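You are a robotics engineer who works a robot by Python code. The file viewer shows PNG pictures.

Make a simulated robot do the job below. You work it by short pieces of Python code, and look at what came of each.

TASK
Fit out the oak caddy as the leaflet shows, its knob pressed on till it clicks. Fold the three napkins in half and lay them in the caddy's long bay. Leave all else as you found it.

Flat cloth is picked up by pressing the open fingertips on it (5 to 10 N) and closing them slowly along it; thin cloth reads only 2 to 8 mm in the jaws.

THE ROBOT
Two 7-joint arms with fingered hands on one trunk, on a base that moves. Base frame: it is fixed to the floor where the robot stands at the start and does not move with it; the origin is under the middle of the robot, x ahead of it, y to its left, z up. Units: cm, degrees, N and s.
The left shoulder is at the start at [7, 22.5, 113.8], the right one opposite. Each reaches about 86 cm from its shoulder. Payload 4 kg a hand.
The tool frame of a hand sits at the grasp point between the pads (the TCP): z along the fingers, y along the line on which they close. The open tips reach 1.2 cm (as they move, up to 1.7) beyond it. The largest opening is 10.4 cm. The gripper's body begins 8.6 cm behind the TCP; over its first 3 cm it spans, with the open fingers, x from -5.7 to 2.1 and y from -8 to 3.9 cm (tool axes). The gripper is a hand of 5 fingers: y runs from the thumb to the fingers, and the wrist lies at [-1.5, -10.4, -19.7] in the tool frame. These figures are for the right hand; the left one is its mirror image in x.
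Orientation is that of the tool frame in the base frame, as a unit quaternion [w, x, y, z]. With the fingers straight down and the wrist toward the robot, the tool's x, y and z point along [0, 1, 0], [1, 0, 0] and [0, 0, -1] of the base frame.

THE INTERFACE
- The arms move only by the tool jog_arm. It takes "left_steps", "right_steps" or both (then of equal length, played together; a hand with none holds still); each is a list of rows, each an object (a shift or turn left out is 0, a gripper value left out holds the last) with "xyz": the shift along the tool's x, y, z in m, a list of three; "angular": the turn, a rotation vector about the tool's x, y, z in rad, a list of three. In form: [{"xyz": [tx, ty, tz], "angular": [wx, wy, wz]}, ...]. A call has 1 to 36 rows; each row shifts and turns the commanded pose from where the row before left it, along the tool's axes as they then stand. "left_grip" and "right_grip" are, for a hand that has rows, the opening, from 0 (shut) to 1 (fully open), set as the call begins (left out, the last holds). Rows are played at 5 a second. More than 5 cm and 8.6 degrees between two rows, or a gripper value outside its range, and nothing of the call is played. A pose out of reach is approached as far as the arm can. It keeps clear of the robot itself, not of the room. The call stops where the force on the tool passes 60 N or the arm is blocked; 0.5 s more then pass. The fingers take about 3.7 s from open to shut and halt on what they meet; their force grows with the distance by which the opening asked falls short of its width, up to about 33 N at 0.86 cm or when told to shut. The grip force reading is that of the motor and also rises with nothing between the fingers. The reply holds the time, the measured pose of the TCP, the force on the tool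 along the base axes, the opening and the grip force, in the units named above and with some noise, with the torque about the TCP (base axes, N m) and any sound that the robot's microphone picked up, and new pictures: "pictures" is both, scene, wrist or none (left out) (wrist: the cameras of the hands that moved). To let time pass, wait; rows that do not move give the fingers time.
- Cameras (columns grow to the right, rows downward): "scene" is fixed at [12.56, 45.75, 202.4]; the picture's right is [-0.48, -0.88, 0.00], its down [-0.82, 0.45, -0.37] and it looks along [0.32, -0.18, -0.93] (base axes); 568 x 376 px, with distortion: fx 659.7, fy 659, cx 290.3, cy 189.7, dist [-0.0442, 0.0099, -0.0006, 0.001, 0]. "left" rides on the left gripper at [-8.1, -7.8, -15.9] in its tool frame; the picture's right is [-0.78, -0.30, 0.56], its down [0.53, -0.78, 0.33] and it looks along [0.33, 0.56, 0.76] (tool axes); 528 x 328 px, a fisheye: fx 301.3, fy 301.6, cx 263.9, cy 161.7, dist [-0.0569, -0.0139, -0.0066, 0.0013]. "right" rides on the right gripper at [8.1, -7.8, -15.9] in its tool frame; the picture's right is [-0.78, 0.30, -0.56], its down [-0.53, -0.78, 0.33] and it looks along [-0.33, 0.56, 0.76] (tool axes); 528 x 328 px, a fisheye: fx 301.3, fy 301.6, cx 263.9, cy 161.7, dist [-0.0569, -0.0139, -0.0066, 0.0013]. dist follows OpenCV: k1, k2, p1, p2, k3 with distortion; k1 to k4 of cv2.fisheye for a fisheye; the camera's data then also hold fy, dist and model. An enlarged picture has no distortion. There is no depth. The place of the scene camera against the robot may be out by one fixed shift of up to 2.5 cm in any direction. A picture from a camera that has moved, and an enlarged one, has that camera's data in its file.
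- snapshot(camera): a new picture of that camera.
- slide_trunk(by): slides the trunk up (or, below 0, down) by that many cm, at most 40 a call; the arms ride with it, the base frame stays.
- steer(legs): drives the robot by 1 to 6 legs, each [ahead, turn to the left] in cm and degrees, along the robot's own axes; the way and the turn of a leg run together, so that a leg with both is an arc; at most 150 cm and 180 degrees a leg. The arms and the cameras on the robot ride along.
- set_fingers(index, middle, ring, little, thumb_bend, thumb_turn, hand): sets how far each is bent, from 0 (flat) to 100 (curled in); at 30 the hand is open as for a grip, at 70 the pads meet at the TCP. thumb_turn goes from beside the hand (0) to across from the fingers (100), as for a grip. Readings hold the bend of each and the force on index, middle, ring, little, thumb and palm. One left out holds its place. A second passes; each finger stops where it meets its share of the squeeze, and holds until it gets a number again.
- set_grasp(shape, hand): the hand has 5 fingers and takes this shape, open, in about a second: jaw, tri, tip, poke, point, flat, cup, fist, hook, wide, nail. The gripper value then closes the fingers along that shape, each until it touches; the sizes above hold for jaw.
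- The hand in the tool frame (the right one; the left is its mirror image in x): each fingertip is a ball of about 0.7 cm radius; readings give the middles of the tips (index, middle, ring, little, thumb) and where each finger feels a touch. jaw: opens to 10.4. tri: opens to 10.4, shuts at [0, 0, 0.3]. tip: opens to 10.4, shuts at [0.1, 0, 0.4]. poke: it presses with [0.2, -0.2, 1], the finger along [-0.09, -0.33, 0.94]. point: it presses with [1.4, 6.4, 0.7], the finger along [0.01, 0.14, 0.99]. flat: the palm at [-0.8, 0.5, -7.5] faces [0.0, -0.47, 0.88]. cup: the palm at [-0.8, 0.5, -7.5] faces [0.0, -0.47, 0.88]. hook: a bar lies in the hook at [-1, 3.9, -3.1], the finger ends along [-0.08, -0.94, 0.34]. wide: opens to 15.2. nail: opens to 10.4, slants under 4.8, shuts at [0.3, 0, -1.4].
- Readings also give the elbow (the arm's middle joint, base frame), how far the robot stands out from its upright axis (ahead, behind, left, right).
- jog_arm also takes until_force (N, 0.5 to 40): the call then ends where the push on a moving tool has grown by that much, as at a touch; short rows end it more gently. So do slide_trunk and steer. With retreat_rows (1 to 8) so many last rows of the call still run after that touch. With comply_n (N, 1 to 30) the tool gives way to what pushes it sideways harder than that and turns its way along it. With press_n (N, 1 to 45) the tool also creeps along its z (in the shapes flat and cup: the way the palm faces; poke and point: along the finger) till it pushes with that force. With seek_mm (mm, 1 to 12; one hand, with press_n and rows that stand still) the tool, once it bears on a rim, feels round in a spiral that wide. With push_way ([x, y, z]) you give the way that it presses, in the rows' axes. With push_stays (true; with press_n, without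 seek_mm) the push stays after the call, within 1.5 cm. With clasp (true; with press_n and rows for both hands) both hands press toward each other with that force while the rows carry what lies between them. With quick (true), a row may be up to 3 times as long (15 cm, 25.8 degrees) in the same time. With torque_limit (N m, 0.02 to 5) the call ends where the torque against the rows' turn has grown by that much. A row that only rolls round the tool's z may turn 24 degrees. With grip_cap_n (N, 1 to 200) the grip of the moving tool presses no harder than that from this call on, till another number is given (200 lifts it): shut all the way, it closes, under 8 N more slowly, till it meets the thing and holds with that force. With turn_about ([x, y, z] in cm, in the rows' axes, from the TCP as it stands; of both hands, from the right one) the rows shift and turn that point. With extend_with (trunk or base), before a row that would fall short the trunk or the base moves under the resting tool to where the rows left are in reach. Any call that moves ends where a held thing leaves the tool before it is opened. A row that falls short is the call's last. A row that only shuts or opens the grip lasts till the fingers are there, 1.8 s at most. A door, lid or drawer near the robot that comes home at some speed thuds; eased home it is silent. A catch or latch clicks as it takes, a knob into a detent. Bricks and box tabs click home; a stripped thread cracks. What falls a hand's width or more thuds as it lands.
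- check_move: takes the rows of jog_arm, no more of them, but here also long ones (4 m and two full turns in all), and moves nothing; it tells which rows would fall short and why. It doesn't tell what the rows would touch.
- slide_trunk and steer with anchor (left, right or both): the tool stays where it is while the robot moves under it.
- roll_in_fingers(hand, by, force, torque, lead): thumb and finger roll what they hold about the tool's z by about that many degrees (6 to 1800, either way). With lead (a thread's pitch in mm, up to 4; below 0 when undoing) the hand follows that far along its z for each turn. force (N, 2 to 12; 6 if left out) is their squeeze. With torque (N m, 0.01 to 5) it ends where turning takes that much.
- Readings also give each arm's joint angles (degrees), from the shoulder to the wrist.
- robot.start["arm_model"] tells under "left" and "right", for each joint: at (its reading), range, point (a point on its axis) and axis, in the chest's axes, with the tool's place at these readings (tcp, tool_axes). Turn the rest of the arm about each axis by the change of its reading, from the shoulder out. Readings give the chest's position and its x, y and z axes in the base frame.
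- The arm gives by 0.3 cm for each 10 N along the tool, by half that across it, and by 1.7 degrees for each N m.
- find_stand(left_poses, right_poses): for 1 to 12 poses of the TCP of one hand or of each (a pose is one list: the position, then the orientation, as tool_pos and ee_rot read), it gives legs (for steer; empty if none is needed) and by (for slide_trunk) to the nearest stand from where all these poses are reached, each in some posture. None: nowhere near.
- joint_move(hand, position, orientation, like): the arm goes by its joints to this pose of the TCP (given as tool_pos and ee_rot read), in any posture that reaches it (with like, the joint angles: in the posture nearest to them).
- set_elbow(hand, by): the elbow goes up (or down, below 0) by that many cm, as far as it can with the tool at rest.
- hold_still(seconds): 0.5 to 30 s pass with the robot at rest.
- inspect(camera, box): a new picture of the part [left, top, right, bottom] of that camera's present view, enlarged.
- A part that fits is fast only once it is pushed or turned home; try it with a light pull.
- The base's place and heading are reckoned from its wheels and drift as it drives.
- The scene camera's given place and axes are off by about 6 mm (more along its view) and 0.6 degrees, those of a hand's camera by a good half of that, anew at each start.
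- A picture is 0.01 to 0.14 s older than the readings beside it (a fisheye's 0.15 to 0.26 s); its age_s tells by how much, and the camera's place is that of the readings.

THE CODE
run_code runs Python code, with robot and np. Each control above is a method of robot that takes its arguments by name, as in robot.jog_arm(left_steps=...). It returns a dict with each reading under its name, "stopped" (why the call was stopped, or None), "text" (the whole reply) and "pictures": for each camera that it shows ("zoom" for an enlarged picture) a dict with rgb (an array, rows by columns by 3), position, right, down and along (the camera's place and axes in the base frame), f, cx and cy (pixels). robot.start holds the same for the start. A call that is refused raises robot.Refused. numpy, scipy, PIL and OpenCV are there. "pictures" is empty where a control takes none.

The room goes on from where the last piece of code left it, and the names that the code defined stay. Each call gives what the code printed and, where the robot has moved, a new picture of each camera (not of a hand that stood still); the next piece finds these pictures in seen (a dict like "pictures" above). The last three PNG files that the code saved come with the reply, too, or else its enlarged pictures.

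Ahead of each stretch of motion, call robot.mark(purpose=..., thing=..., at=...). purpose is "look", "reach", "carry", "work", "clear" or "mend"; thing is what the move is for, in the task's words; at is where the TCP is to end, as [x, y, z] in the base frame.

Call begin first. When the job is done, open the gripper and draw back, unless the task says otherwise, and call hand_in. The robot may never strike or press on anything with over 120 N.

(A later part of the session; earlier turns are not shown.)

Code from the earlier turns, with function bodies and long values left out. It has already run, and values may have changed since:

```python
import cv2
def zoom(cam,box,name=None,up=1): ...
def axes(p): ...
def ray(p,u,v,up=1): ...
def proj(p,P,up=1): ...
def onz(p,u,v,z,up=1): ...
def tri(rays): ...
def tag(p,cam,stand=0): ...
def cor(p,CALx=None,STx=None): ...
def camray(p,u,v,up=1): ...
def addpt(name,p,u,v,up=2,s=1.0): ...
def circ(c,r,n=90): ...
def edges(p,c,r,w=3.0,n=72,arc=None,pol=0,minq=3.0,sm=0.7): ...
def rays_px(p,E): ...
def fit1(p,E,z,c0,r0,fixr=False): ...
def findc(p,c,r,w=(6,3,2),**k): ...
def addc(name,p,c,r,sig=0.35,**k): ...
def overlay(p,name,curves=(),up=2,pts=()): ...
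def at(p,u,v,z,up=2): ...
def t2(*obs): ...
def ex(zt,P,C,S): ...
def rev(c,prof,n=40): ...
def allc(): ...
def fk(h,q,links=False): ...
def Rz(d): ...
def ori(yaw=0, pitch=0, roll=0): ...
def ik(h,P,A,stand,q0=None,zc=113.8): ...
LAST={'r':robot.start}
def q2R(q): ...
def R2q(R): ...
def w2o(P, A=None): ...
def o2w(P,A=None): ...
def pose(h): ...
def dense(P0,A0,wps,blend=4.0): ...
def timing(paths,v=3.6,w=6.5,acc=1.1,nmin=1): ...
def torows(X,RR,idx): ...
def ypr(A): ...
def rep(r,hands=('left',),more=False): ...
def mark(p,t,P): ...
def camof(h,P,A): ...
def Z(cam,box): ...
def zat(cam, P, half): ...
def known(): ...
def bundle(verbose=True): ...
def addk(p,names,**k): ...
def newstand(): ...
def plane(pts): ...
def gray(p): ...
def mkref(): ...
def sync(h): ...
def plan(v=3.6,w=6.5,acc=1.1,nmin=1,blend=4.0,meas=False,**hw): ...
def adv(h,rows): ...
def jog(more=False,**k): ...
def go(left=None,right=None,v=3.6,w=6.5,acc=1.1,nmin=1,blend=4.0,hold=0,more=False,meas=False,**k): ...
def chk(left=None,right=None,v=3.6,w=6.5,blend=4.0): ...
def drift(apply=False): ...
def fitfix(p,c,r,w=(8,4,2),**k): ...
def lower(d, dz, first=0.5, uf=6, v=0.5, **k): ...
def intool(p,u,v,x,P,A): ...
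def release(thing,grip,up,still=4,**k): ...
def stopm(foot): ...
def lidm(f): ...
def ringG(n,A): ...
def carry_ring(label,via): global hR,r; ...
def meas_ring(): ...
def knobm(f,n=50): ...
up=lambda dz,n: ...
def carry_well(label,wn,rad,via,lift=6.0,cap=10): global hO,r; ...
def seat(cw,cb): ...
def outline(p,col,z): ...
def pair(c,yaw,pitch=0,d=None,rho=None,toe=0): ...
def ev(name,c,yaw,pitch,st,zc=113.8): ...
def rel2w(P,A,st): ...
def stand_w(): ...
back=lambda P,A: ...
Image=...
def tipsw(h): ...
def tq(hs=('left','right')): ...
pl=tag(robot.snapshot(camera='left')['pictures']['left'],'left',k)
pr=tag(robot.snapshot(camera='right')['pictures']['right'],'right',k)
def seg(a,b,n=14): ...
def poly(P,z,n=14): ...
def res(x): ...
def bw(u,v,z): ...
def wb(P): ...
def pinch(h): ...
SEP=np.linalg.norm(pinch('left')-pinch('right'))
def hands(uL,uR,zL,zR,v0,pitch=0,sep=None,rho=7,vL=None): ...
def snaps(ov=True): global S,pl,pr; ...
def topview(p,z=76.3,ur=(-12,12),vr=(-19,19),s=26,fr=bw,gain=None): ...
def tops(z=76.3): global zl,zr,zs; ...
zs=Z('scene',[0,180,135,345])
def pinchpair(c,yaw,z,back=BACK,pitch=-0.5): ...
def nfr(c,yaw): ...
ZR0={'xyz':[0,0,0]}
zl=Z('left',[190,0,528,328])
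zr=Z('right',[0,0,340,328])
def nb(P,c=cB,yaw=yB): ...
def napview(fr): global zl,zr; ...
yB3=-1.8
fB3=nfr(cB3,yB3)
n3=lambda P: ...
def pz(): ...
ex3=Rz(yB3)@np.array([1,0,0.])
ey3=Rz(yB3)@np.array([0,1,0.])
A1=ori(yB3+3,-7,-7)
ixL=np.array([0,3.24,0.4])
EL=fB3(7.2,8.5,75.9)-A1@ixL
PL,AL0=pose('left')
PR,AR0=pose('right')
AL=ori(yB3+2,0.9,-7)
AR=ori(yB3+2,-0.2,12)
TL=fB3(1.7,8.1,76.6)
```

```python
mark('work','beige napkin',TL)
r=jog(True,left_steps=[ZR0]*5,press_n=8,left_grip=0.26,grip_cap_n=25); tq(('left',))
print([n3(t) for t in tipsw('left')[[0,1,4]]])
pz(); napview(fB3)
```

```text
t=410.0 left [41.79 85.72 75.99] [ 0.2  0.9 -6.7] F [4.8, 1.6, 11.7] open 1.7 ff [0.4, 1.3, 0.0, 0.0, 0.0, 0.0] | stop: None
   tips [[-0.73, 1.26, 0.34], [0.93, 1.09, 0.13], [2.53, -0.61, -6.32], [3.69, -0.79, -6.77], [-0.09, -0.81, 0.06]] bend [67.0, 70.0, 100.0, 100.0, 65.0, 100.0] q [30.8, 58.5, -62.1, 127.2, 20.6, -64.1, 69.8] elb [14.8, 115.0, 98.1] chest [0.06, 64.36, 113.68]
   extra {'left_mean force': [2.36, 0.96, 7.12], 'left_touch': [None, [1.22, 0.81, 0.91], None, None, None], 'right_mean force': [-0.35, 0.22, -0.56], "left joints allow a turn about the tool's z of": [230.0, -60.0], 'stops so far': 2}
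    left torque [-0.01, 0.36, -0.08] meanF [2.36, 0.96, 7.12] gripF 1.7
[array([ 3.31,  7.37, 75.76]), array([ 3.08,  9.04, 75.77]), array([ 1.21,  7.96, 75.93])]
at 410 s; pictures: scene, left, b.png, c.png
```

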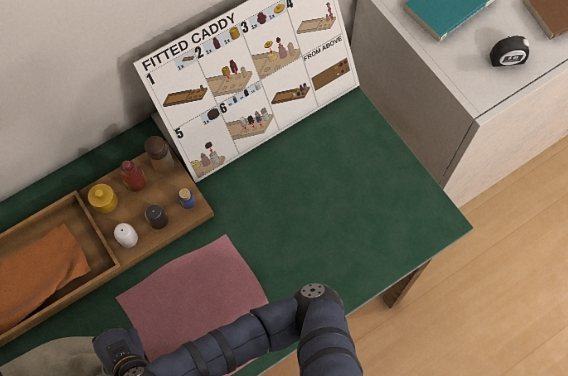

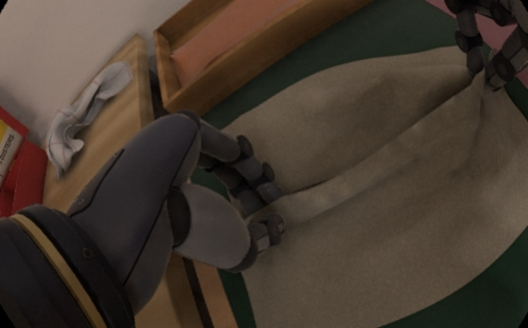

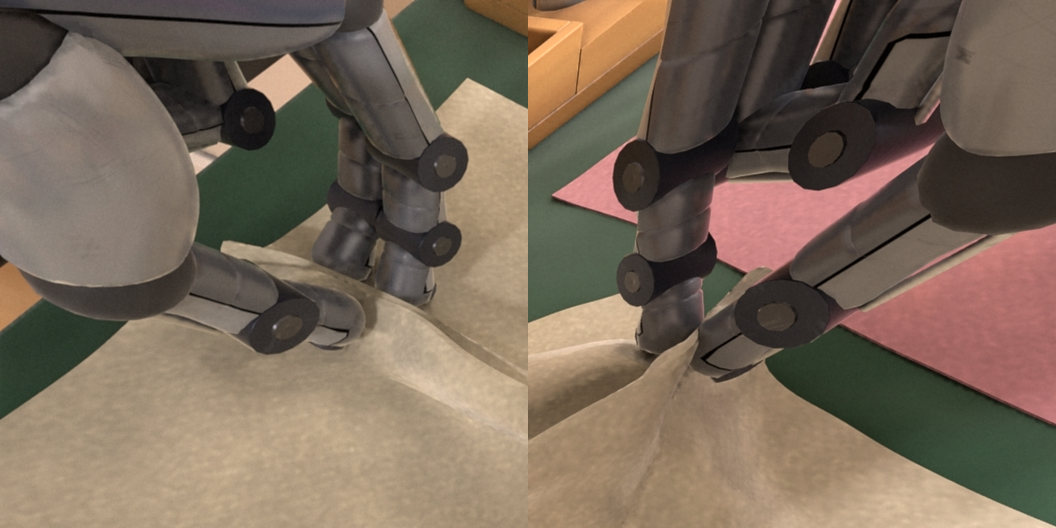

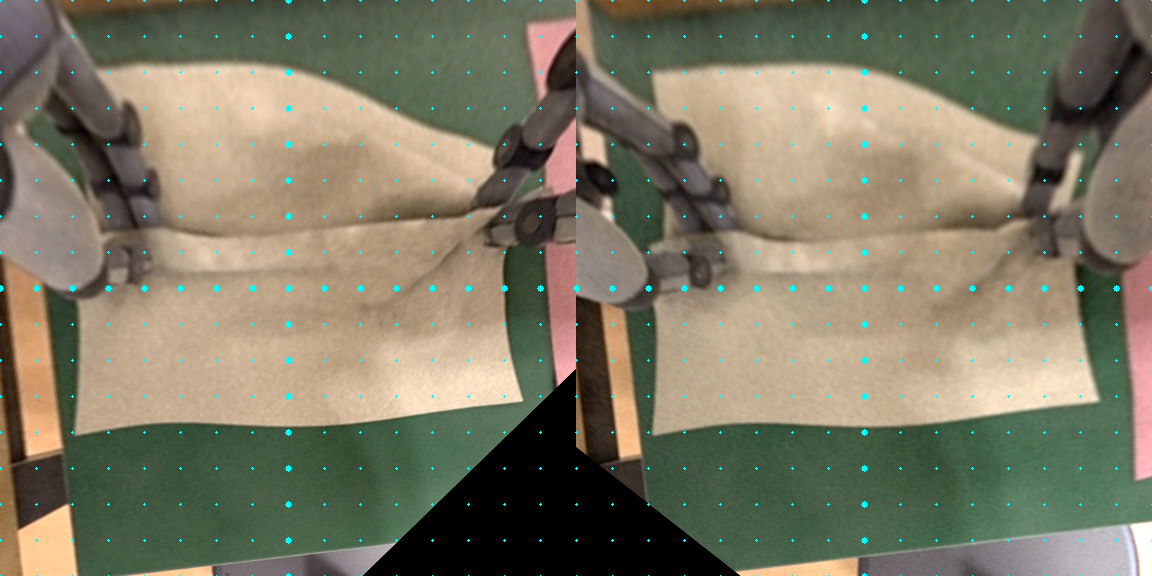

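```python
r=jog(True,left_steps=[ZR0]*5,press_n=6,left_grip=0.0,grip_cap_n=25); tq(('left',))
print([n3(t) for t in tipsw('left')[[0,1,4]]])
sync('left'); sync('right'); PL,AL0=pose('left'); PR,AR0=pose('right')
mark('carry','beige napkin',np.r_[PL[:2],80.0])
r=go(left=[(np.r_[PL[:2],80.0],AL)],right=[(np.r_[PR[:2],80.0],ori(yB3+2,0,10))],v=0.9,acc=0.4,hold=2,more=True); tq()
pz(); napview(fB3)
```

```text
t=411.7 left [41.75 85.68 76.07] [ 0.2  1.  -6.8] F [4.4, 0.2, 8.0] open 0.58 ff [0.0, 2.6, 0.0, 0.0, 0.0, 0.0] | stop: None
   tips [[-0.97, 0.83, 0.41], [1.03, 0.73, 0.23], [2.55, -0.43, -6.51], [3.75, -0.59, -6.97], [-0.2, -0.55, 0.06]] bend [69.0, 71.0, 100.0, 100.0, 68.0, 100.0] q [30.8, 58.5, -62.0, 127.3, 20.7, -64.3, 69.8] elb [14.8, 115.0, 98.1] chest [0.07, 64.36, 113.69]
   extra {'left_mean force': [3.39, -0.57, 6.44], 'left_touch': [None, [1.39, 0.46, 0.87], None, None, None], 'right_mean force': [-0.22, 0.35, -0.01], "left joints allow a turn about the tool's z of": [230.0, -60.0], 'stops so far': 2}
    left torque [0.19, 0.05, -0.1] meanF [3.39, -0.57, 6.44] gripF 25.4
[array([ 2.85,  7.06, 75.79]), array([ 2.68,  9.07, 75.73]), array([ 1.44,  7.82, 76.02])]
t=413.9 left [41.54 85.77 79.6 ] [-0.1  0.4 -7.2] F [2.2, -1.0, 0.5] open 0.0 ff [0.0, 0.0, 0.0, 0.0, 0.0, 0.0] | stop: None
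   tips [[-1.0, 1.09, 0.44], [0.89, 0.12, 0.06], [2.52, -0.33, -6.57], [3.75, -0.65, -7.11], [-0.53, -0.24, 0.2]] bend [65.0, 72.0, 100.0, 100.0, 73.0, 100.0] q [33.9, 60.5, -59.5, 131.3, 27.1, -67.7, 68.3] elb [15.1, 115.6, 99.5] chest [0.11, 64.39, 113.68]
t=413.9 right [41.33 68.85 79.97] [ 0.4 -0.2 10.3] F [-1.4, -0.6, -0.5] open 0.34 ff [0.0, 0.0, 0.0, 0.0, 0.0, 0.1] | stop: None
   tips [[0.24, 0.53, 0.29], [-0.77, -0.23, -5.79], [-2.49, -0.35, -6.51], [-3.68, -0.57, -6.99], [-0.26, -0.83, 0.25]] bend [71.0, 100.0, 100.0, 100.0, 68.0, 100.0] q [44.4, 21.0, -75.3, 121.2, 13.5, -95.9, 87.4] elb [31.21, 33.4, 91.5] chest [0.11, 64.39, 113.68]
   extra {'left_mean force': [2.12, -1.02, 0.59], 'right_mean force': [-1.33, -0.6, -0.64], "left joints allow a turn about the tool's z of": [230.0, -100.0], "right joints allow a turn about the tool's z of": [70.0, -260.0], 'stops so far': 2}
    left torque [0.16, 0.35, -0.16] meanF [2.12, -1.02, 0.59] gripF 11.3
    right torque [0.05, -0.31, 0.15] meanF [-1.33, -0.6, -0.64] gripF 20.0
at 414 s; pictures: scene, right, left, b.png, c.png
```

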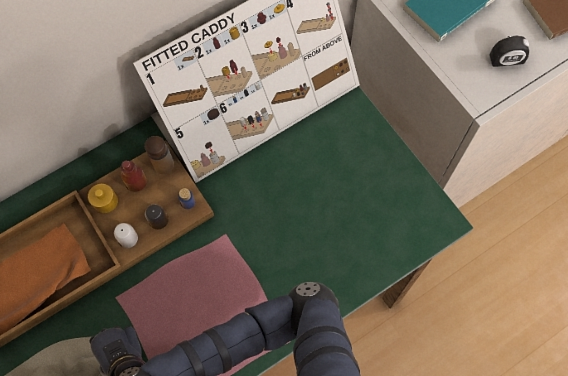

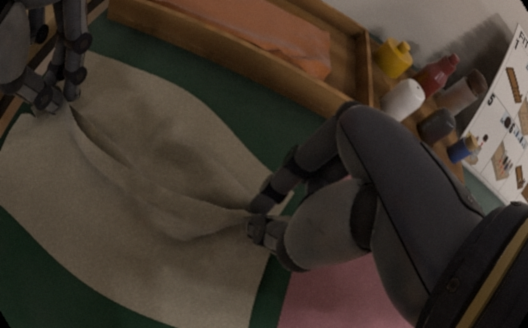

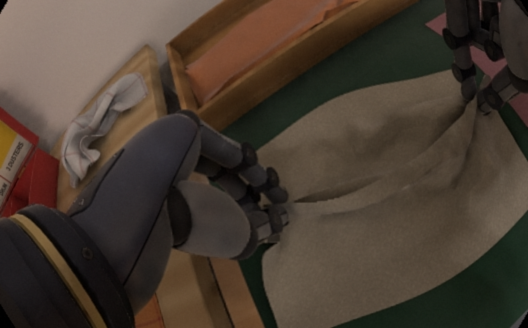

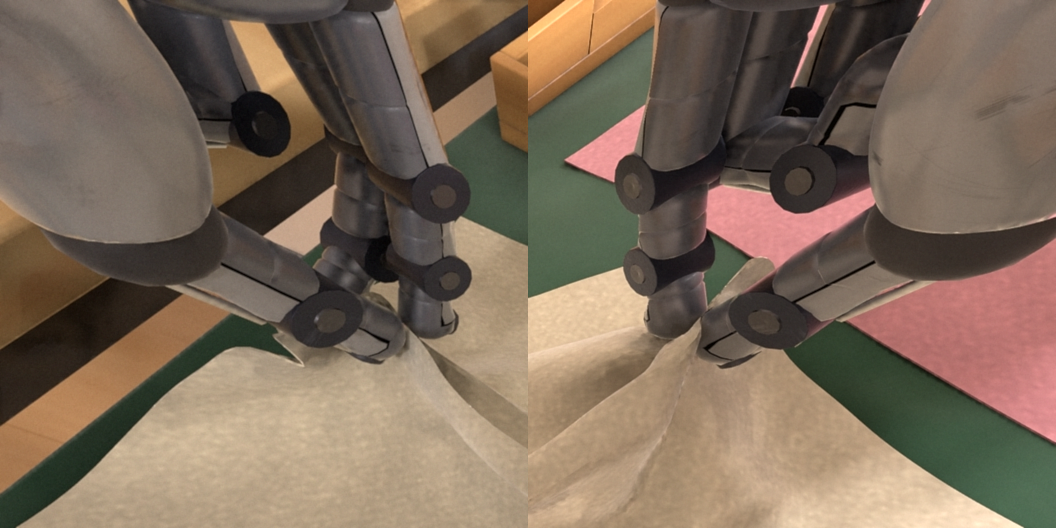

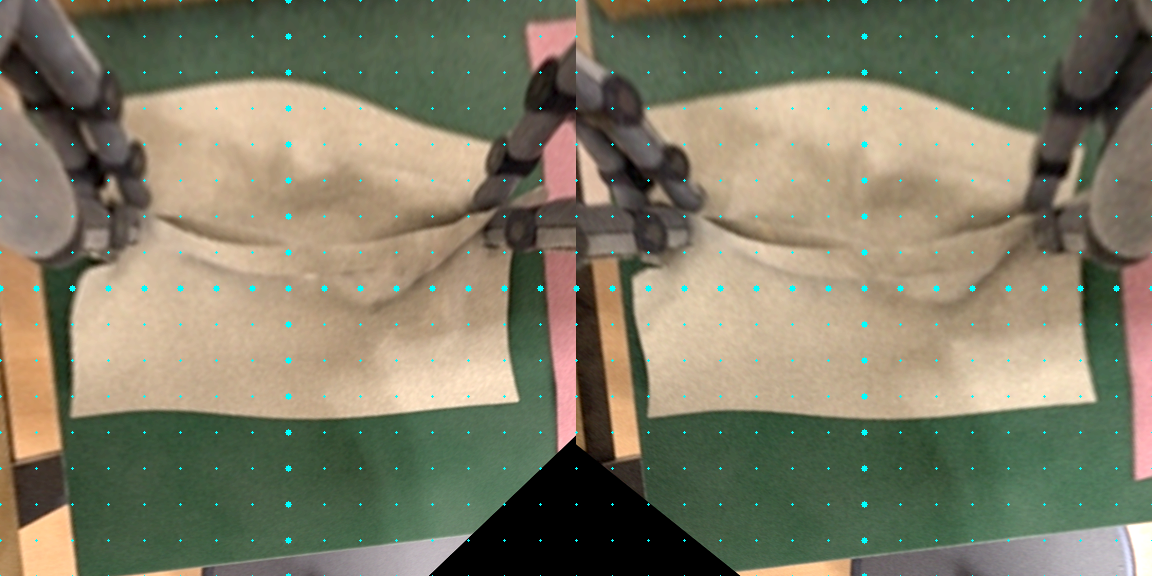

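```python
sync('left'); sync('right')
OFF={'left':np.array([-0.6,0.4,0.4]),'right':np.array([0.0,-0.15,0.35])}
print(wb(pinch('left')),wb(pinch('right')),np.linalg.norm(pinch('left')-pinch('right')))
def hands(uL,uR,zL,zR,v0,pitch=0,sep=None,rho=(7,9)):
    sep=SEP if sep is None else sep
    dv=np.sqrt(sep**2-(uL-uR)**2-(zL-zR)**2); yaw=4.9+np.degrees(np.arctan2(uR-uL,dv))
    AL=ori(yaw,pitch,-rho[0]); AR=ori(yaw,pitch,rho[1])
    return (bw(uL,v0+dv/2,zL)-AL@OFF['left'],AL),(bw(uR,v0-dv/2,zR)-AR@OFF['right'],AR)
SEP=17.4
W=[hands(-23.5,-24.6,86,86,2.3,0,sep=17.0),hands(-19,-19,92.5,92.5,1.5,2)]
chk(left=[w[0] for w in W],right=[w[1] for w in W],v=2.0)
mark('carry','beige napkin',(W[-1][0][0]+W[-1][1][0])/2)
r=go(left=[w[0] for w in W],right=[w[1] for w in W],v=2.0,acc=0.5,hold=3,more=True); tq()
snaps()
```

```text
[-23.11  10.28  79.28] [-25.26  -5.8   79.63] 16.235451099782342
10 rows: ['every row is in reach', 'left fingertips at the last pose, as now bent (base frame): [[47.8, 84.8, 92.5], [46.7, 86.6, 92.6], [45.8, 88.9, 99.1], [45.4, 90.2, 99.4], [46.4, 85.2, 92.7]]']
t=417.1 left [45.65 85.96 92.75] [ 4.6  1.7 -7.2] F [1.6, -0.5, 0.5] open 0.0 ff [0.0, 0.0, 0.0, 0.0, 0.1, 0.1] | stop: None
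   tips [[-1.0, 1.09, 0.44], [0.89, 0.12, 0.06], [2.52, -0.33, -6.57], [3.75, -0.65, -7.11], [-0.53, -0.24, 0.2]] bend [65.0, 72.0, 100.0, 100.0, 73.0, 100.0] q [52.3, 56.2, -51.0, 132.4, 45.7, -86.1, 67.0] elb [20.8, 114.6, 102.8] chest [0.11, 64.39, 113.76]
t=417.1 right [47.64 67.97 92.89] [5.  1.9 8.9] F [-0.8, 1.2, -1.4] open 0.34 ff [0.0, 0.0, 0.1, 0.1, 0.1, 0.0] | stop: None
   tips [[0.24, 0.53, 0.29], [-0.77, -0.23, -5.79], [-2.49, -0.35, -6.51], [-3.68, -0.57, -6.99], [-0.26, -0.83, 0.25]] bend [71.0, 100.0, 100.0, 100.0, 68.0, 100.0] q [58.3, 19.2, -61.2, 119.4, 30.6, -102.3, 74.8] elb [36.2, 34.6, 97.9] chest [0.11, 64.39, 113.76]
   extra {'left_mean force': [1.7, -0.44, 0.54], 'right_mean force': [-0.84, 1.22, -1.38], "left joints allow a turn about the tool's z of": [230.0, -100.0], "right joints allow a turn about the tool's z of": [90.0, -240.0], 'stops so far': 2}
    left torque [0.01, 0.49, 0.08] meanF [1.7, -0.44, 0.54] gripF 11.7
    right torque [-0.14, -0.24, -0.09] meanF [-0.84, 1.22, -1.38] gripF 20.2
at 418 s; pictures: scene, right, left, a.png, b.png
```

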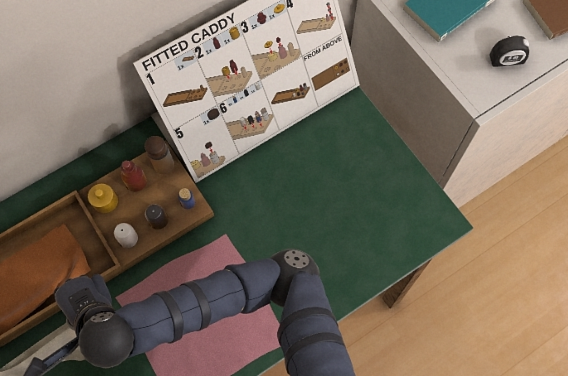

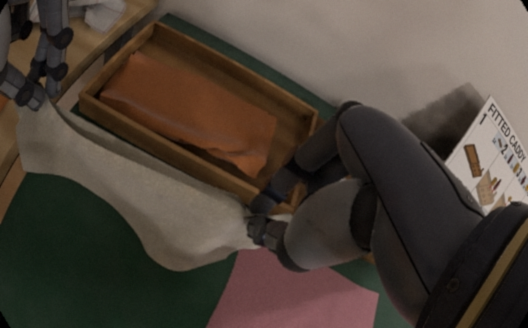

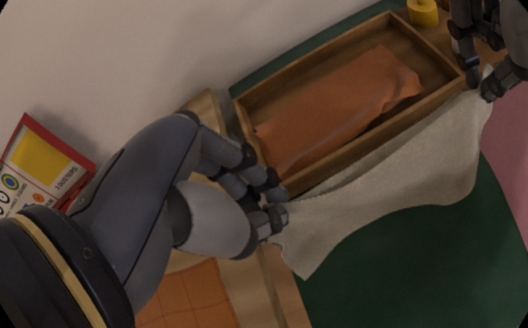

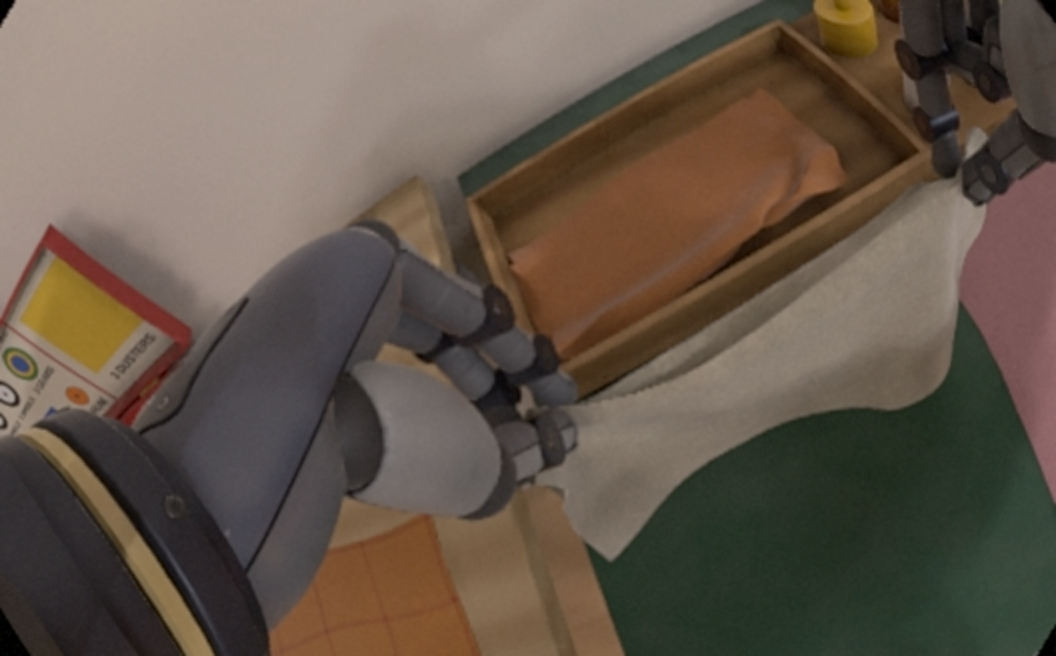

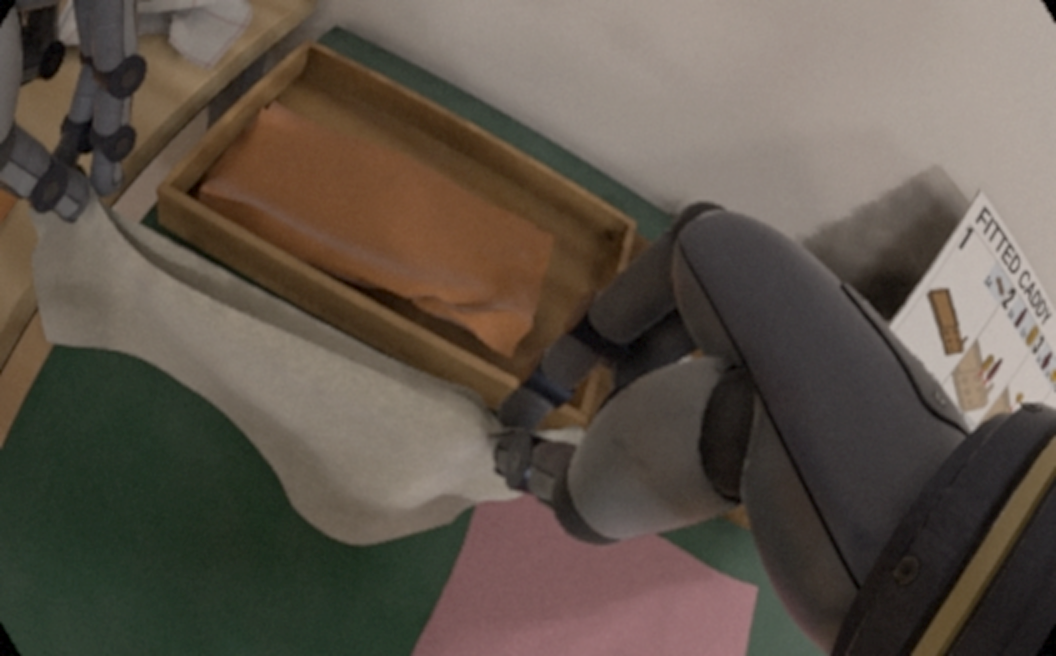

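```python
for n,a,b in (('NLc',(611,560),(50,343)),('bulge',(900,408),(360,544))):
    P,e=t2((pl,*a),(pr,*b)); print(n,wb(P),e)
print(wb(pinch('left')),wb(pinch('right')))
z1=Z('left',[240,50,528,300]); z2=Z('right',[0,60,290,300])
Image.fromarray(np.hstack([np.clip(z['rgb']*1.4,0,255).astype(np.uint8) for z in (z2,z1)])).save('a.png')
```

```text
NLc [-22.04  13.5   81.4 ] [0.04, 0.04]
bulge [-18.51  -7.99  60.94] [0.43, 0.43]
[-18.94  10.16  92.44] [-19.04  -7.24  92.54]
at 418 s; pictures: a.png
```

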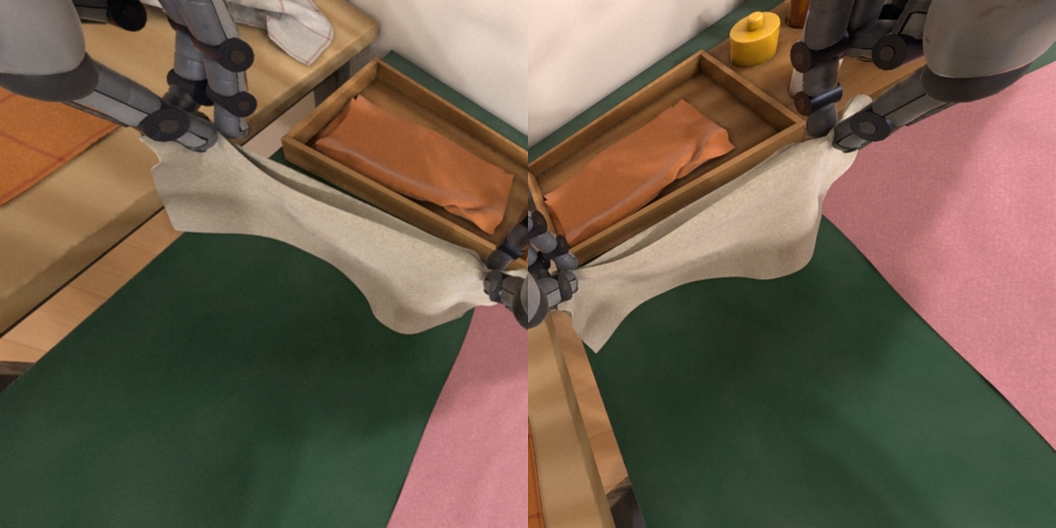

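```python
SEP=18.1
W=[hands(-8,-8,92.8,92.8,0.9,9,rho=(7,8)),hands(12.5,12.5,92.0,91.8,0.6,20,rho=(7,7)),hands(12.3,12.3,86.9,86.4,0.6,20,rho=(7,7))]
W2=[hands(8.5,8.5,85.6,85.2,0.6,19,rho=(7,7)),hands(4.5,4.5,83.6,83.4,0.6,17,rho=(7,7)),hands(0.5,0.7,81.8,81.7,0.6,14,rho=(7,7)),hands(-3.6,-3.2,79.8,79.8,0.6,10,rho=(7,7))]
chk(left=[w[0] for w in W+W2],right=[w[1] for w in W+W2],v=3.0)
mark('carry','beige napkin',(W2[-1][0][0]+W2[-1][1][0])/2)
r=go(left=[w[0] for w in W],right=[w[1] for w in W],v=3.0,acc=0.7,hold=1); tq()
print(wb(pinch('left')),wb(pinch('right')))
z1=Z('left',[240,50,528,328]); z2=Z('right',[0,50,290,328])
Image.fromarray(np.hstack([np.clip(z['rgb']*1.4,0,255).astype(np.uint8) for z in (z2,z1)])).save('a.png')
```

```text
21 rows: ['every row is in reach', 'left fingertips at the last pose, as now bent (base frame): [[63.2, 85.5, 79.8], [62.0, 87.3, 79.8], [60.2, 89.5, 86.1], [59.8, 90.7, 86.4], [61.8, 85.9, 79.8]]']
t=421.5 left [76.88 87.86 87.01] [ 2.4 20.1 -6.2] F [2.7, -4.4, 1.2] open 0.0 ff [0.0, 0.0, 0.0, 0.1, 0.1, 0.1] | stop: None
t=421.5 right [78.84 69.73 86.9 ] [ 7.4 20.5  6.2] F [-1.6, 3.7, 0.9] open 0.31 ff [0.0, 0.0, 0.0, 0.1, 0.1, 0.0] | stop: None
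   extra {"left joints allow a turn about the tool's z of": [20.0, -80.0], "right joints allow a turn about the tool's z of": [40.0, -20.0], 'stops so far': 2}
    left torque [0.11, 0.37, -0.2] meanF None gripF 25.0
    right torque [0.11, -0.19, 0.0] meanF None gripF 20.0
[12.42  9.38 86.84] [12.32 -8.16 86.52]
at 422 s; pictures: scene, right, left, a.png
```

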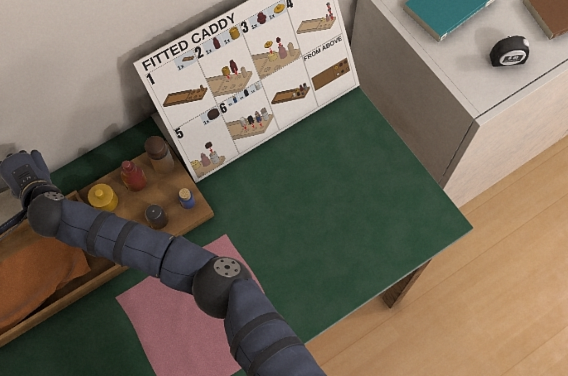

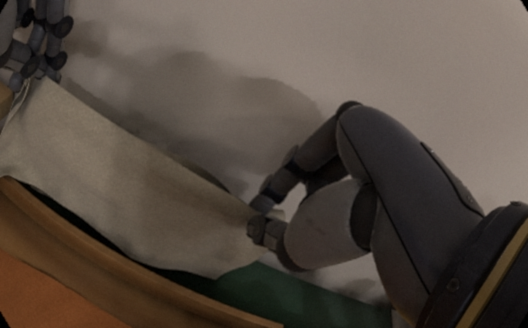

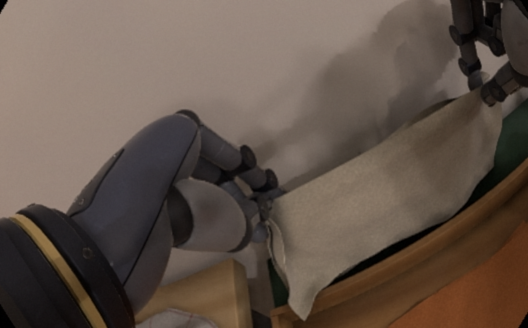

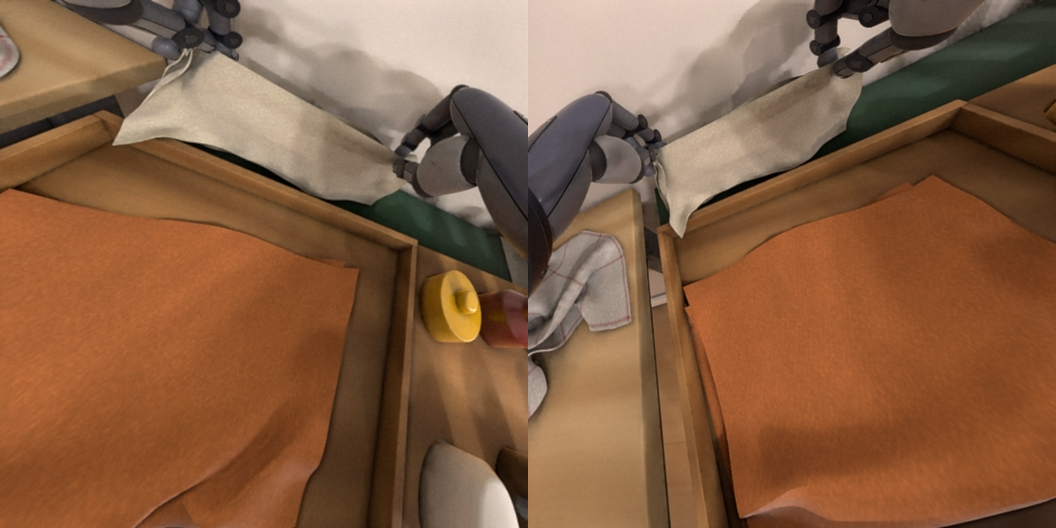

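```python
print(LAST['r']['left_fingertips'],LAST['r']['right_fingertips'])
snaps()
z1=Z('left',[220,150,360,328]); z2=Z('right',[0,20,130,200])
Image.fromarray(np.hstack([cv2.resize(np.clip(z['rgb']*1.5,0,255).astype(np.uint8),(int(600*z['rgb'].shape[1]/z['rgb'].shape[0]),600)) for z in (z2,z1)])).save('c.png')
```

```text
[[-0.88, 1.03, 0.64], [0.96, -1.06, -0.38], [2.52, -0.33, -6.57], [3.75, -0.65, -7.11], [0.0, 0.96, -0.32]] [[0.17, 0.38, 0.29], [-0.77, -0.23, -5.79], [-2.49, -0.35, -6.51], [-3.68, -0.57, -6.99], [-0.26, -0.83, 0.25]]
at 422 s; pictures: a.png, b.png, c.png
```

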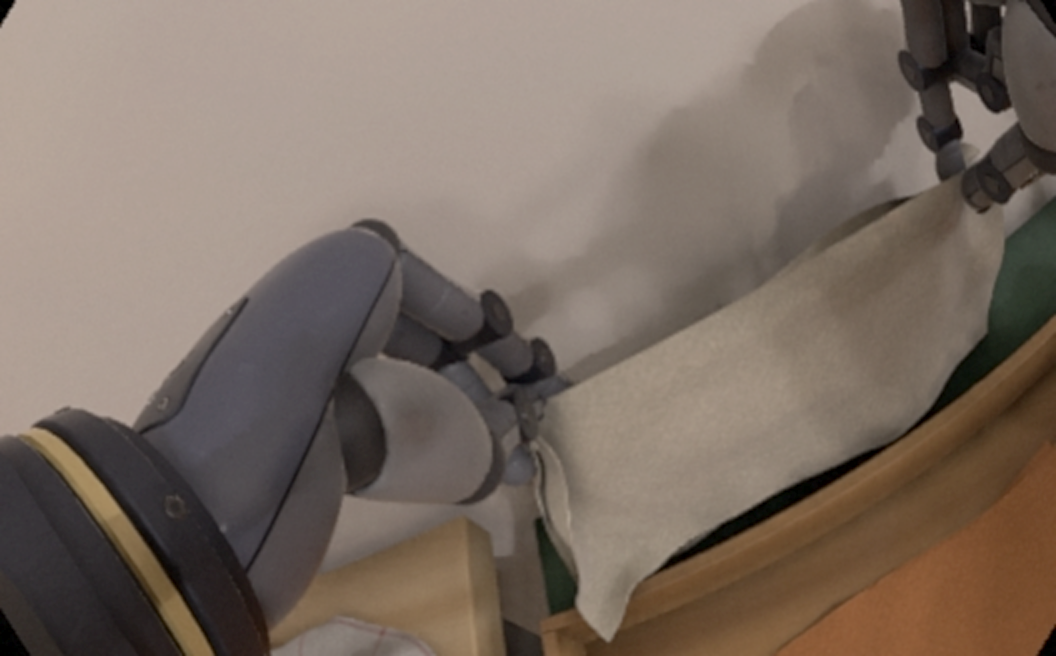

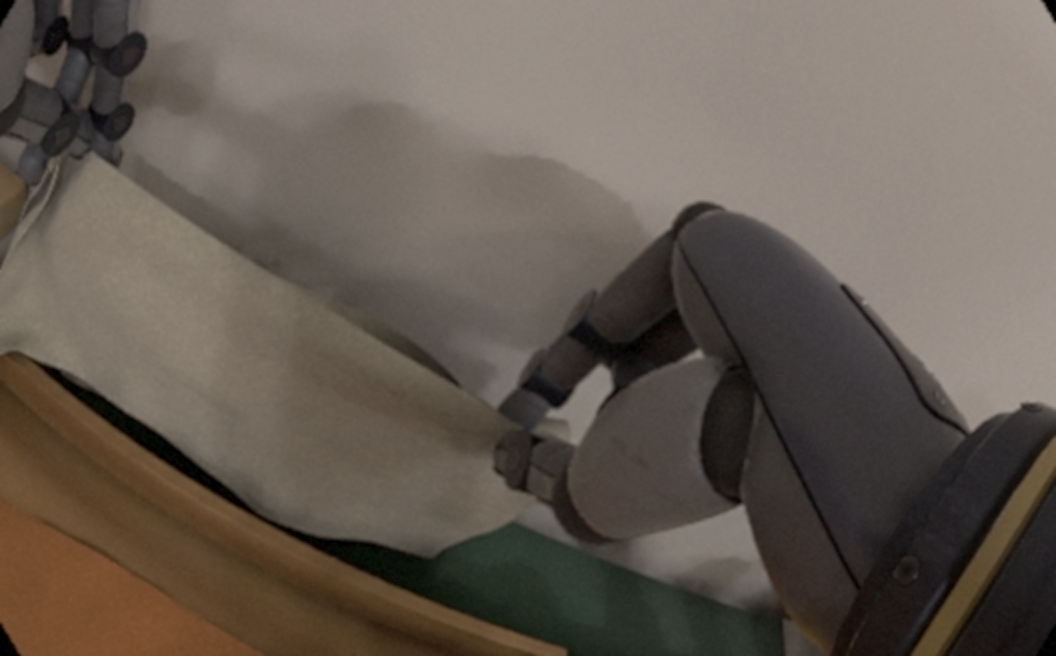

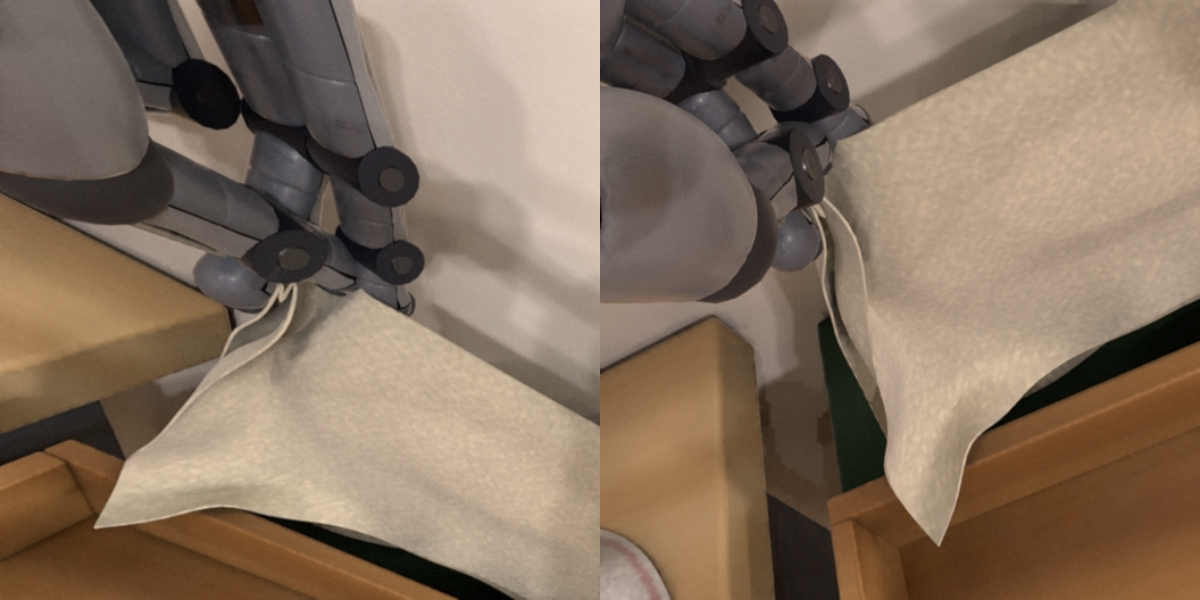

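```python
print(z1['rgb'].shape,z2['rgb'].shape)
s2=z2['rgb'].shape[0]/600; s1=z1['rgb'].shape[0]/600; w2=int(600*z2['rgb'].shape[1]/z2['rgb'].shape[0])
def tz(a,b):
    P,e=tri([ray(cor(z2),a[0]*s2,a[1]*s2,1),ray(cor(z1),(b[0]-w2)*s1,b[1]*s1,1)]); return wb(P),e
print('corner',tz((96,527),(940,545))); print('kink',tz((125,460),(886,472))); print('top',tz((297,285),(824,199))); print('ridge',tz((360,291),(833,146)))
P,e=t2((pl,986,336),(pr,430,557)); print('NRc',wb(P),e)
print([wb(t) for t in tipsw('left')[[0,1,4]]],[wb(t) for t in tipsw('right')[[0,4]]])
```

```text
(528, 528, 3) (528, 528, 3)
corner (array([ 7.38, 12.56, 78.4 ]), [0.02, 0.02])
kink (array([ 8.78, 12.91, 80.09]), [0.02, 0.02])
top (array([11.36,  9.91, 87.5 ]), [0.14, 0.14])
ridge (array([13.  ,  9.56, 87.1 ]), [0.01, 0.01])
NRc [ 13.58 -10.17  74.84] [0.11, 0.11]
[array([13.08,  9.08, 86.86]), array([10.85, 11.02, 86.89]), array([12.73, 10.07, 87.63])] [array([12.78, -8.  , 86.78]), array([11.65, -8.44, 86.35])]
at 422 s; pictures: none, as the robot has not moved
```

```python
for p,u,v in ((pr,520,522),(pr,780,620),(pl,535,520),(pl,1005,238),(pl,1054,200)): print(wb(at(p,u,v,75.1)))
for n in dir():
    pass
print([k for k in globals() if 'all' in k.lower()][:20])
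S=tag(robot.snapshot(camera='scene')['pictures']['scene'],'scene')
for u,v in ((303,232),(0,405)): print('scene back edge',wb(at(S,u,v,75.1)))
z3=Z('left',[225,235,300,310]); z4=Z('right',[340,270,420,328])
```

```text
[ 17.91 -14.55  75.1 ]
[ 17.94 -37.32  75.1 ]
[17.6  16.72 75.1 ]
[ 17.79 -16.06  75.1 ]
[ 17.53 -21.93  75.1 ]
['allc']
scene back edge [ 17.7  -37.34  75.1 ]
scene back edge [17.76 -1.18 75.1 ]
at 422 s; pictures: 548_zoom.png, 549_zoom.png
```

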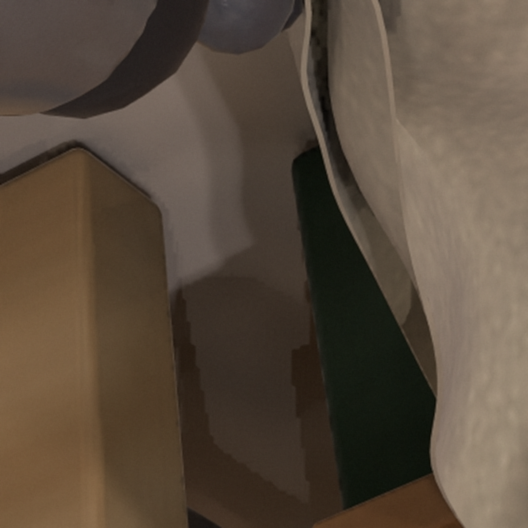

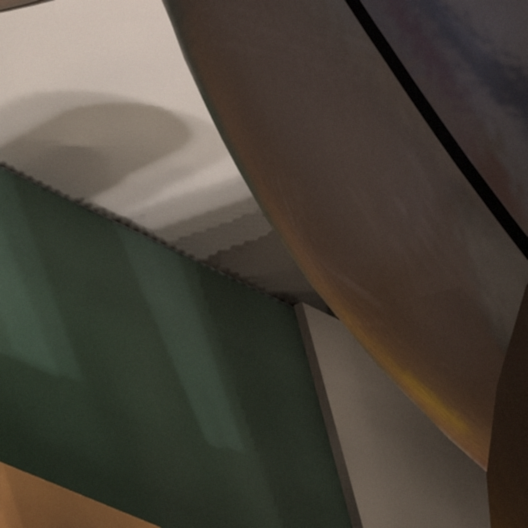

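```python
P,A=pose('left'); OFF['left']=A.T@(bw(13.0,9.56,87.1)-P); print(OFF['left'])
def hands(uL,uR,zL,zR,v0,pitch=0,sep=None,rho=(7,7),toe=0):
    sep=SEP if sep is None else sep
    dv=np.sqrt(sep**2-(uL-uR)**2-(zL-zR)**2); yaw=4.9+np.degrees(np.arctan2(uR-uL,dv))
    AL=ori(yaw-toe,pitch,-rho[0]); AR=ori(yaw,pitch,rho[1])
    return (bw(uL,v0+dv/2,zL)-AL@OFF['left'],AL),(bw(uR,v0-dv/2,zR)-AR@OFF['right'],AR)
SEP=17.15
W=[hands(13.2,12.5,90.3,89.5,0.7,21,toe=6),hands(15.2,13.8,90.3,89.5,0.7,25,toe=18)]
chk(left=[w[0] for w in W],right=[w[1] for w in W],v=1.5)
mark('mend','beige napkin',(W[-1][0][0]+W[-1][1][0])/2)
r=go(left=[w[0] for w in W],right=[w[1] for w in W],v=1.3,w=4,acc=0.5,blend=1.5,hold=2,until_force=12); tq()
print(wb(pinch('left')),wb(pinch('right')),[wb(t) for t in tipsw('left')[[0,1,4]]])
snaps()
z1=Z('left',[220,150,400,328]); z2=Z('right',[0,20,180,200])
Image.fromarray(np.hstack([np.clip(z['rgb']*1.5,0,255).astype(np.uint8) for z in (z2,z1)])).save('c.png')
```

```text
[-0.43  1.04  0.33]
6 rows: ['every row is in reach', 'left fingertips at the last pose, as now bent (base frame): [[81.3, 86.4, 90.1], [79.8, 89.0, 89.9], [78.6, 91.8, 95.6], [78.6, 93.1, 95.8], [81.2, 87.5, 90.8]]']
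t=425.1 left [79.37 88.14 90.05] [-20.7  25.3  -5.8] F [2.0, -1.7, -0.4] open 0.0 ff [0.0, 0.1, 0.0, 0.0, 0.0, 0.1] | stop: None
t=425.1 right [80.23 70.22 89.93] [ 3.2 25.3  5.8] F [-1.3, 1.2, 0.6] open 0.31 ff [0.1, 0.0, 0.0, 0.0, 0.0, 0.0] | stop: None
   extra {'left_mean force': [2.0, -1.64, -0.36], 'right_mean force': [-1.33, 0.59, 0.72], "left joints allow a turn about the tool's z of": [0.0, 0.0], "right joints allow a turn about the tool's z of": [30.0, -30.0], 'stops so far': 2}
    left torque [0.03, -0.03, -0.27] meanF [2.0, -1.64, -0.36] gripF 11.4
    right torque [-0.26, -0.12, -0.18] meanF [-1.33, 0.59, 0.72] gripF 20.1
[15.23  9.26 90.24] [13.78 -7.8  89.55] [array([15.09,  8.63, 90.08]), array([14.25, 11.32, 89.89]), array([14.93,  9.58, 90.57])]
at 426 s; pictures: scene, right, left, a.png, b.png, c.png
```

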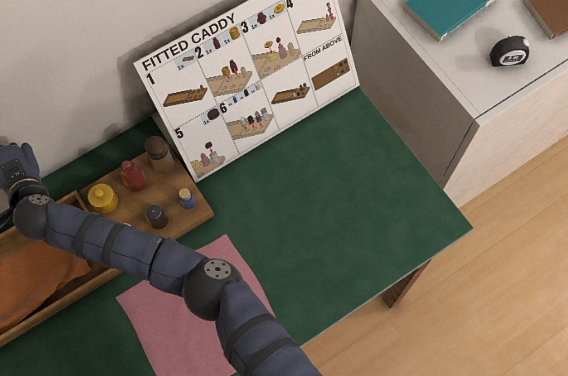

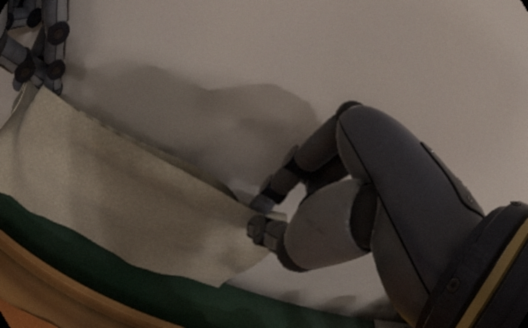

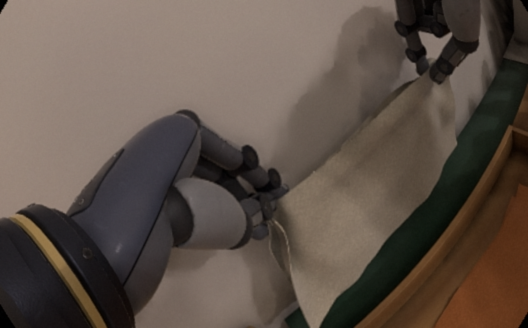

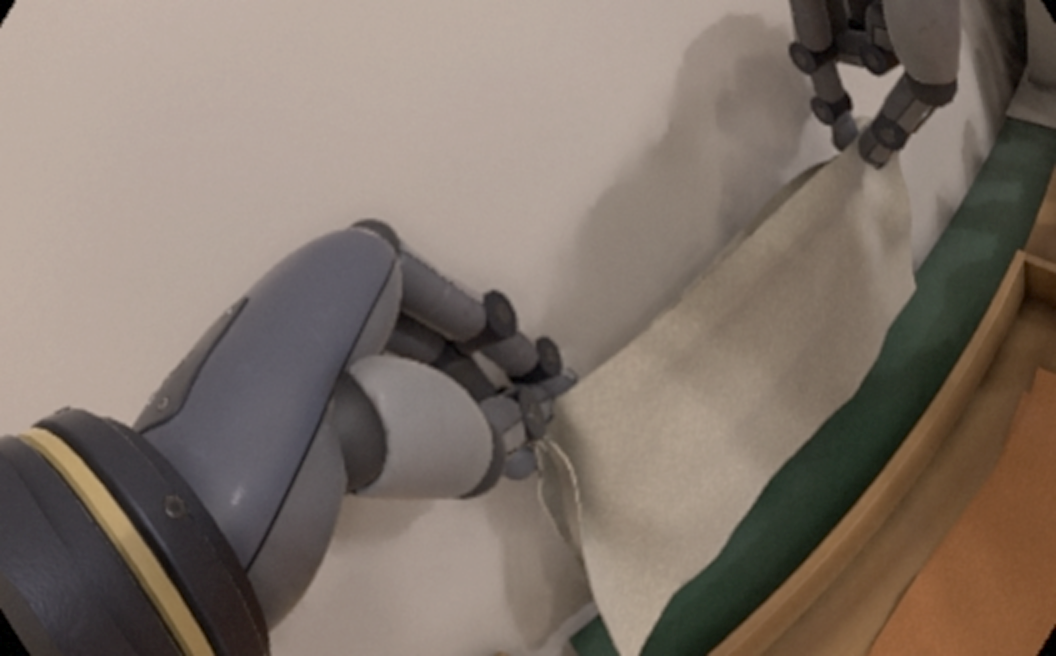

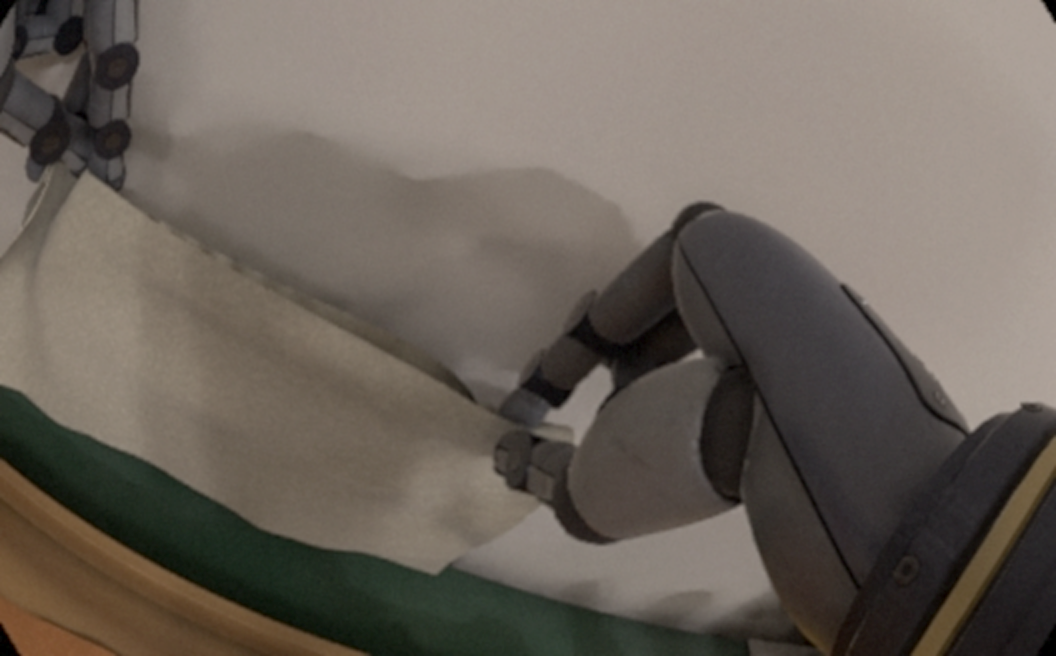

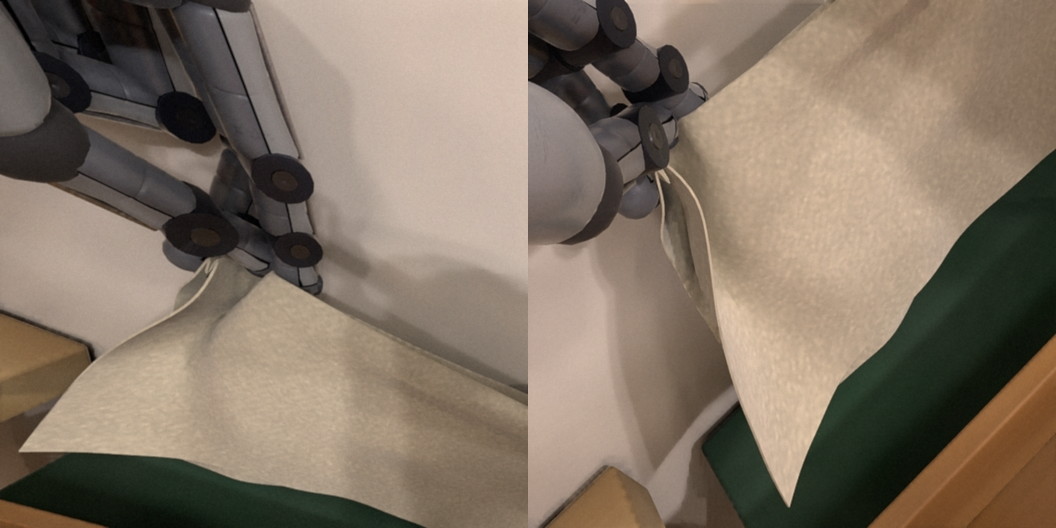

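```python
Pc,e=tri([ray(cor(z2),20,451,1),ray(cor(z1),790-528,507,1)]); print('corner',wb(Pc),e)
P,e=t2((pl,915,287),(pr,438,574)); print('NRc',wb(P),e)
```

```text
corner [10.39 14.01 80.55] [0.04, 0.04]
NRc [ 14.53 -10.11  78.97] [0.05, 0.05]
at 426 s; pictures: none, as the robot has not moved
```

```python
SEP=17.1
W2=[hands(15.0,13.6,86.2,86.4,-0.2,25,toe=18),hands(9.0,8.4,85.2,85.4,-0.4,22,toe=18),hands(4.6,4.2,83.3,83.4,-0.4,18,toe=18),hands(0.8,0.2,81.6,81.6,-0.4,14,toe=18),hands(-2.8,-3.6,80.0,79.9,-0.4,10,toe=18)]
chk(left=[w[0] for w in W2],right=[w[1] for w in W2],v=1.6,blend=2)
mark('carry','beige napkin',(W2[-1][0][0]+W2[-1][1][0])/2)
r=go(left=[w[0] for w in W2],right=[w[1] for w in W2],v=1.5,acc=0.6,blend=2,hold=2); tq()
print(wb(pinch('left')),wb(pinch('right')))
def tops(z=76.6):
    global zl,zr,zs
    zl=Z('left',[190,0,528,328]); zr=Z('right',[0,0,340,328]); zs=Z('scene',[0,180,135,345])
    Image.fromarray(topview(zl,z)).save('a.png'); Image.fromarray(topview(zr,z)).save('b.png'); Image.fromarray(topview(zs,z)).save('c.png')
tops()
```

```text
16 rows: ['every row is in reach', 'left fingertips at the last pose, as now bent (base frame): [[63.3, 83.7, 79.8], [62.1, 86.3, 80.0], [62.0, 88.7, 86.2], [62.1, 90.0, 86.5], [63.3, 84.7, 80.5]]']
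t=430.5 left [61.51 85.45 80.05] [-16.7  10.   -6.7] F [-0.6, -0.8, 0.6] open 0.0 ff [0.1, 0.0, 0.0, 0.0, 0.1, 0.0] | stop: None
t=430.5 right [63.05 67.59 80.29] [ 3.7 10.1  6.7] F [0.6, 2.2, 0.4] open 0.31 ff [0.0, 0.0, 0.0, 0.2, 0.0, 0.0] | stop: None
   extra {'left_mean force': [0.34, -1.05, -0.33], 'right_mean force': [0.38, 2.11, 0.15], "left joints allow a turn about the tool's z of": [110.0, -170.0], "right joints allow a turn about the tool's z of": [90.0, -130.0], 'stops so far': 2}
    left torque [0.15, 0.04, 0.01] meanF [0.34, -1.05, -0.33] gripF 10.7
    right torque [-0.09, 0.07, -0.15] meanF [0.38, 2.11, 0.15] gripF 19.7
[-2.75  8.13 79.95] [-3.66 -8.94 79.92]
at 431 s; pictures: scene, right, left, a.png, b.png, c.png
```

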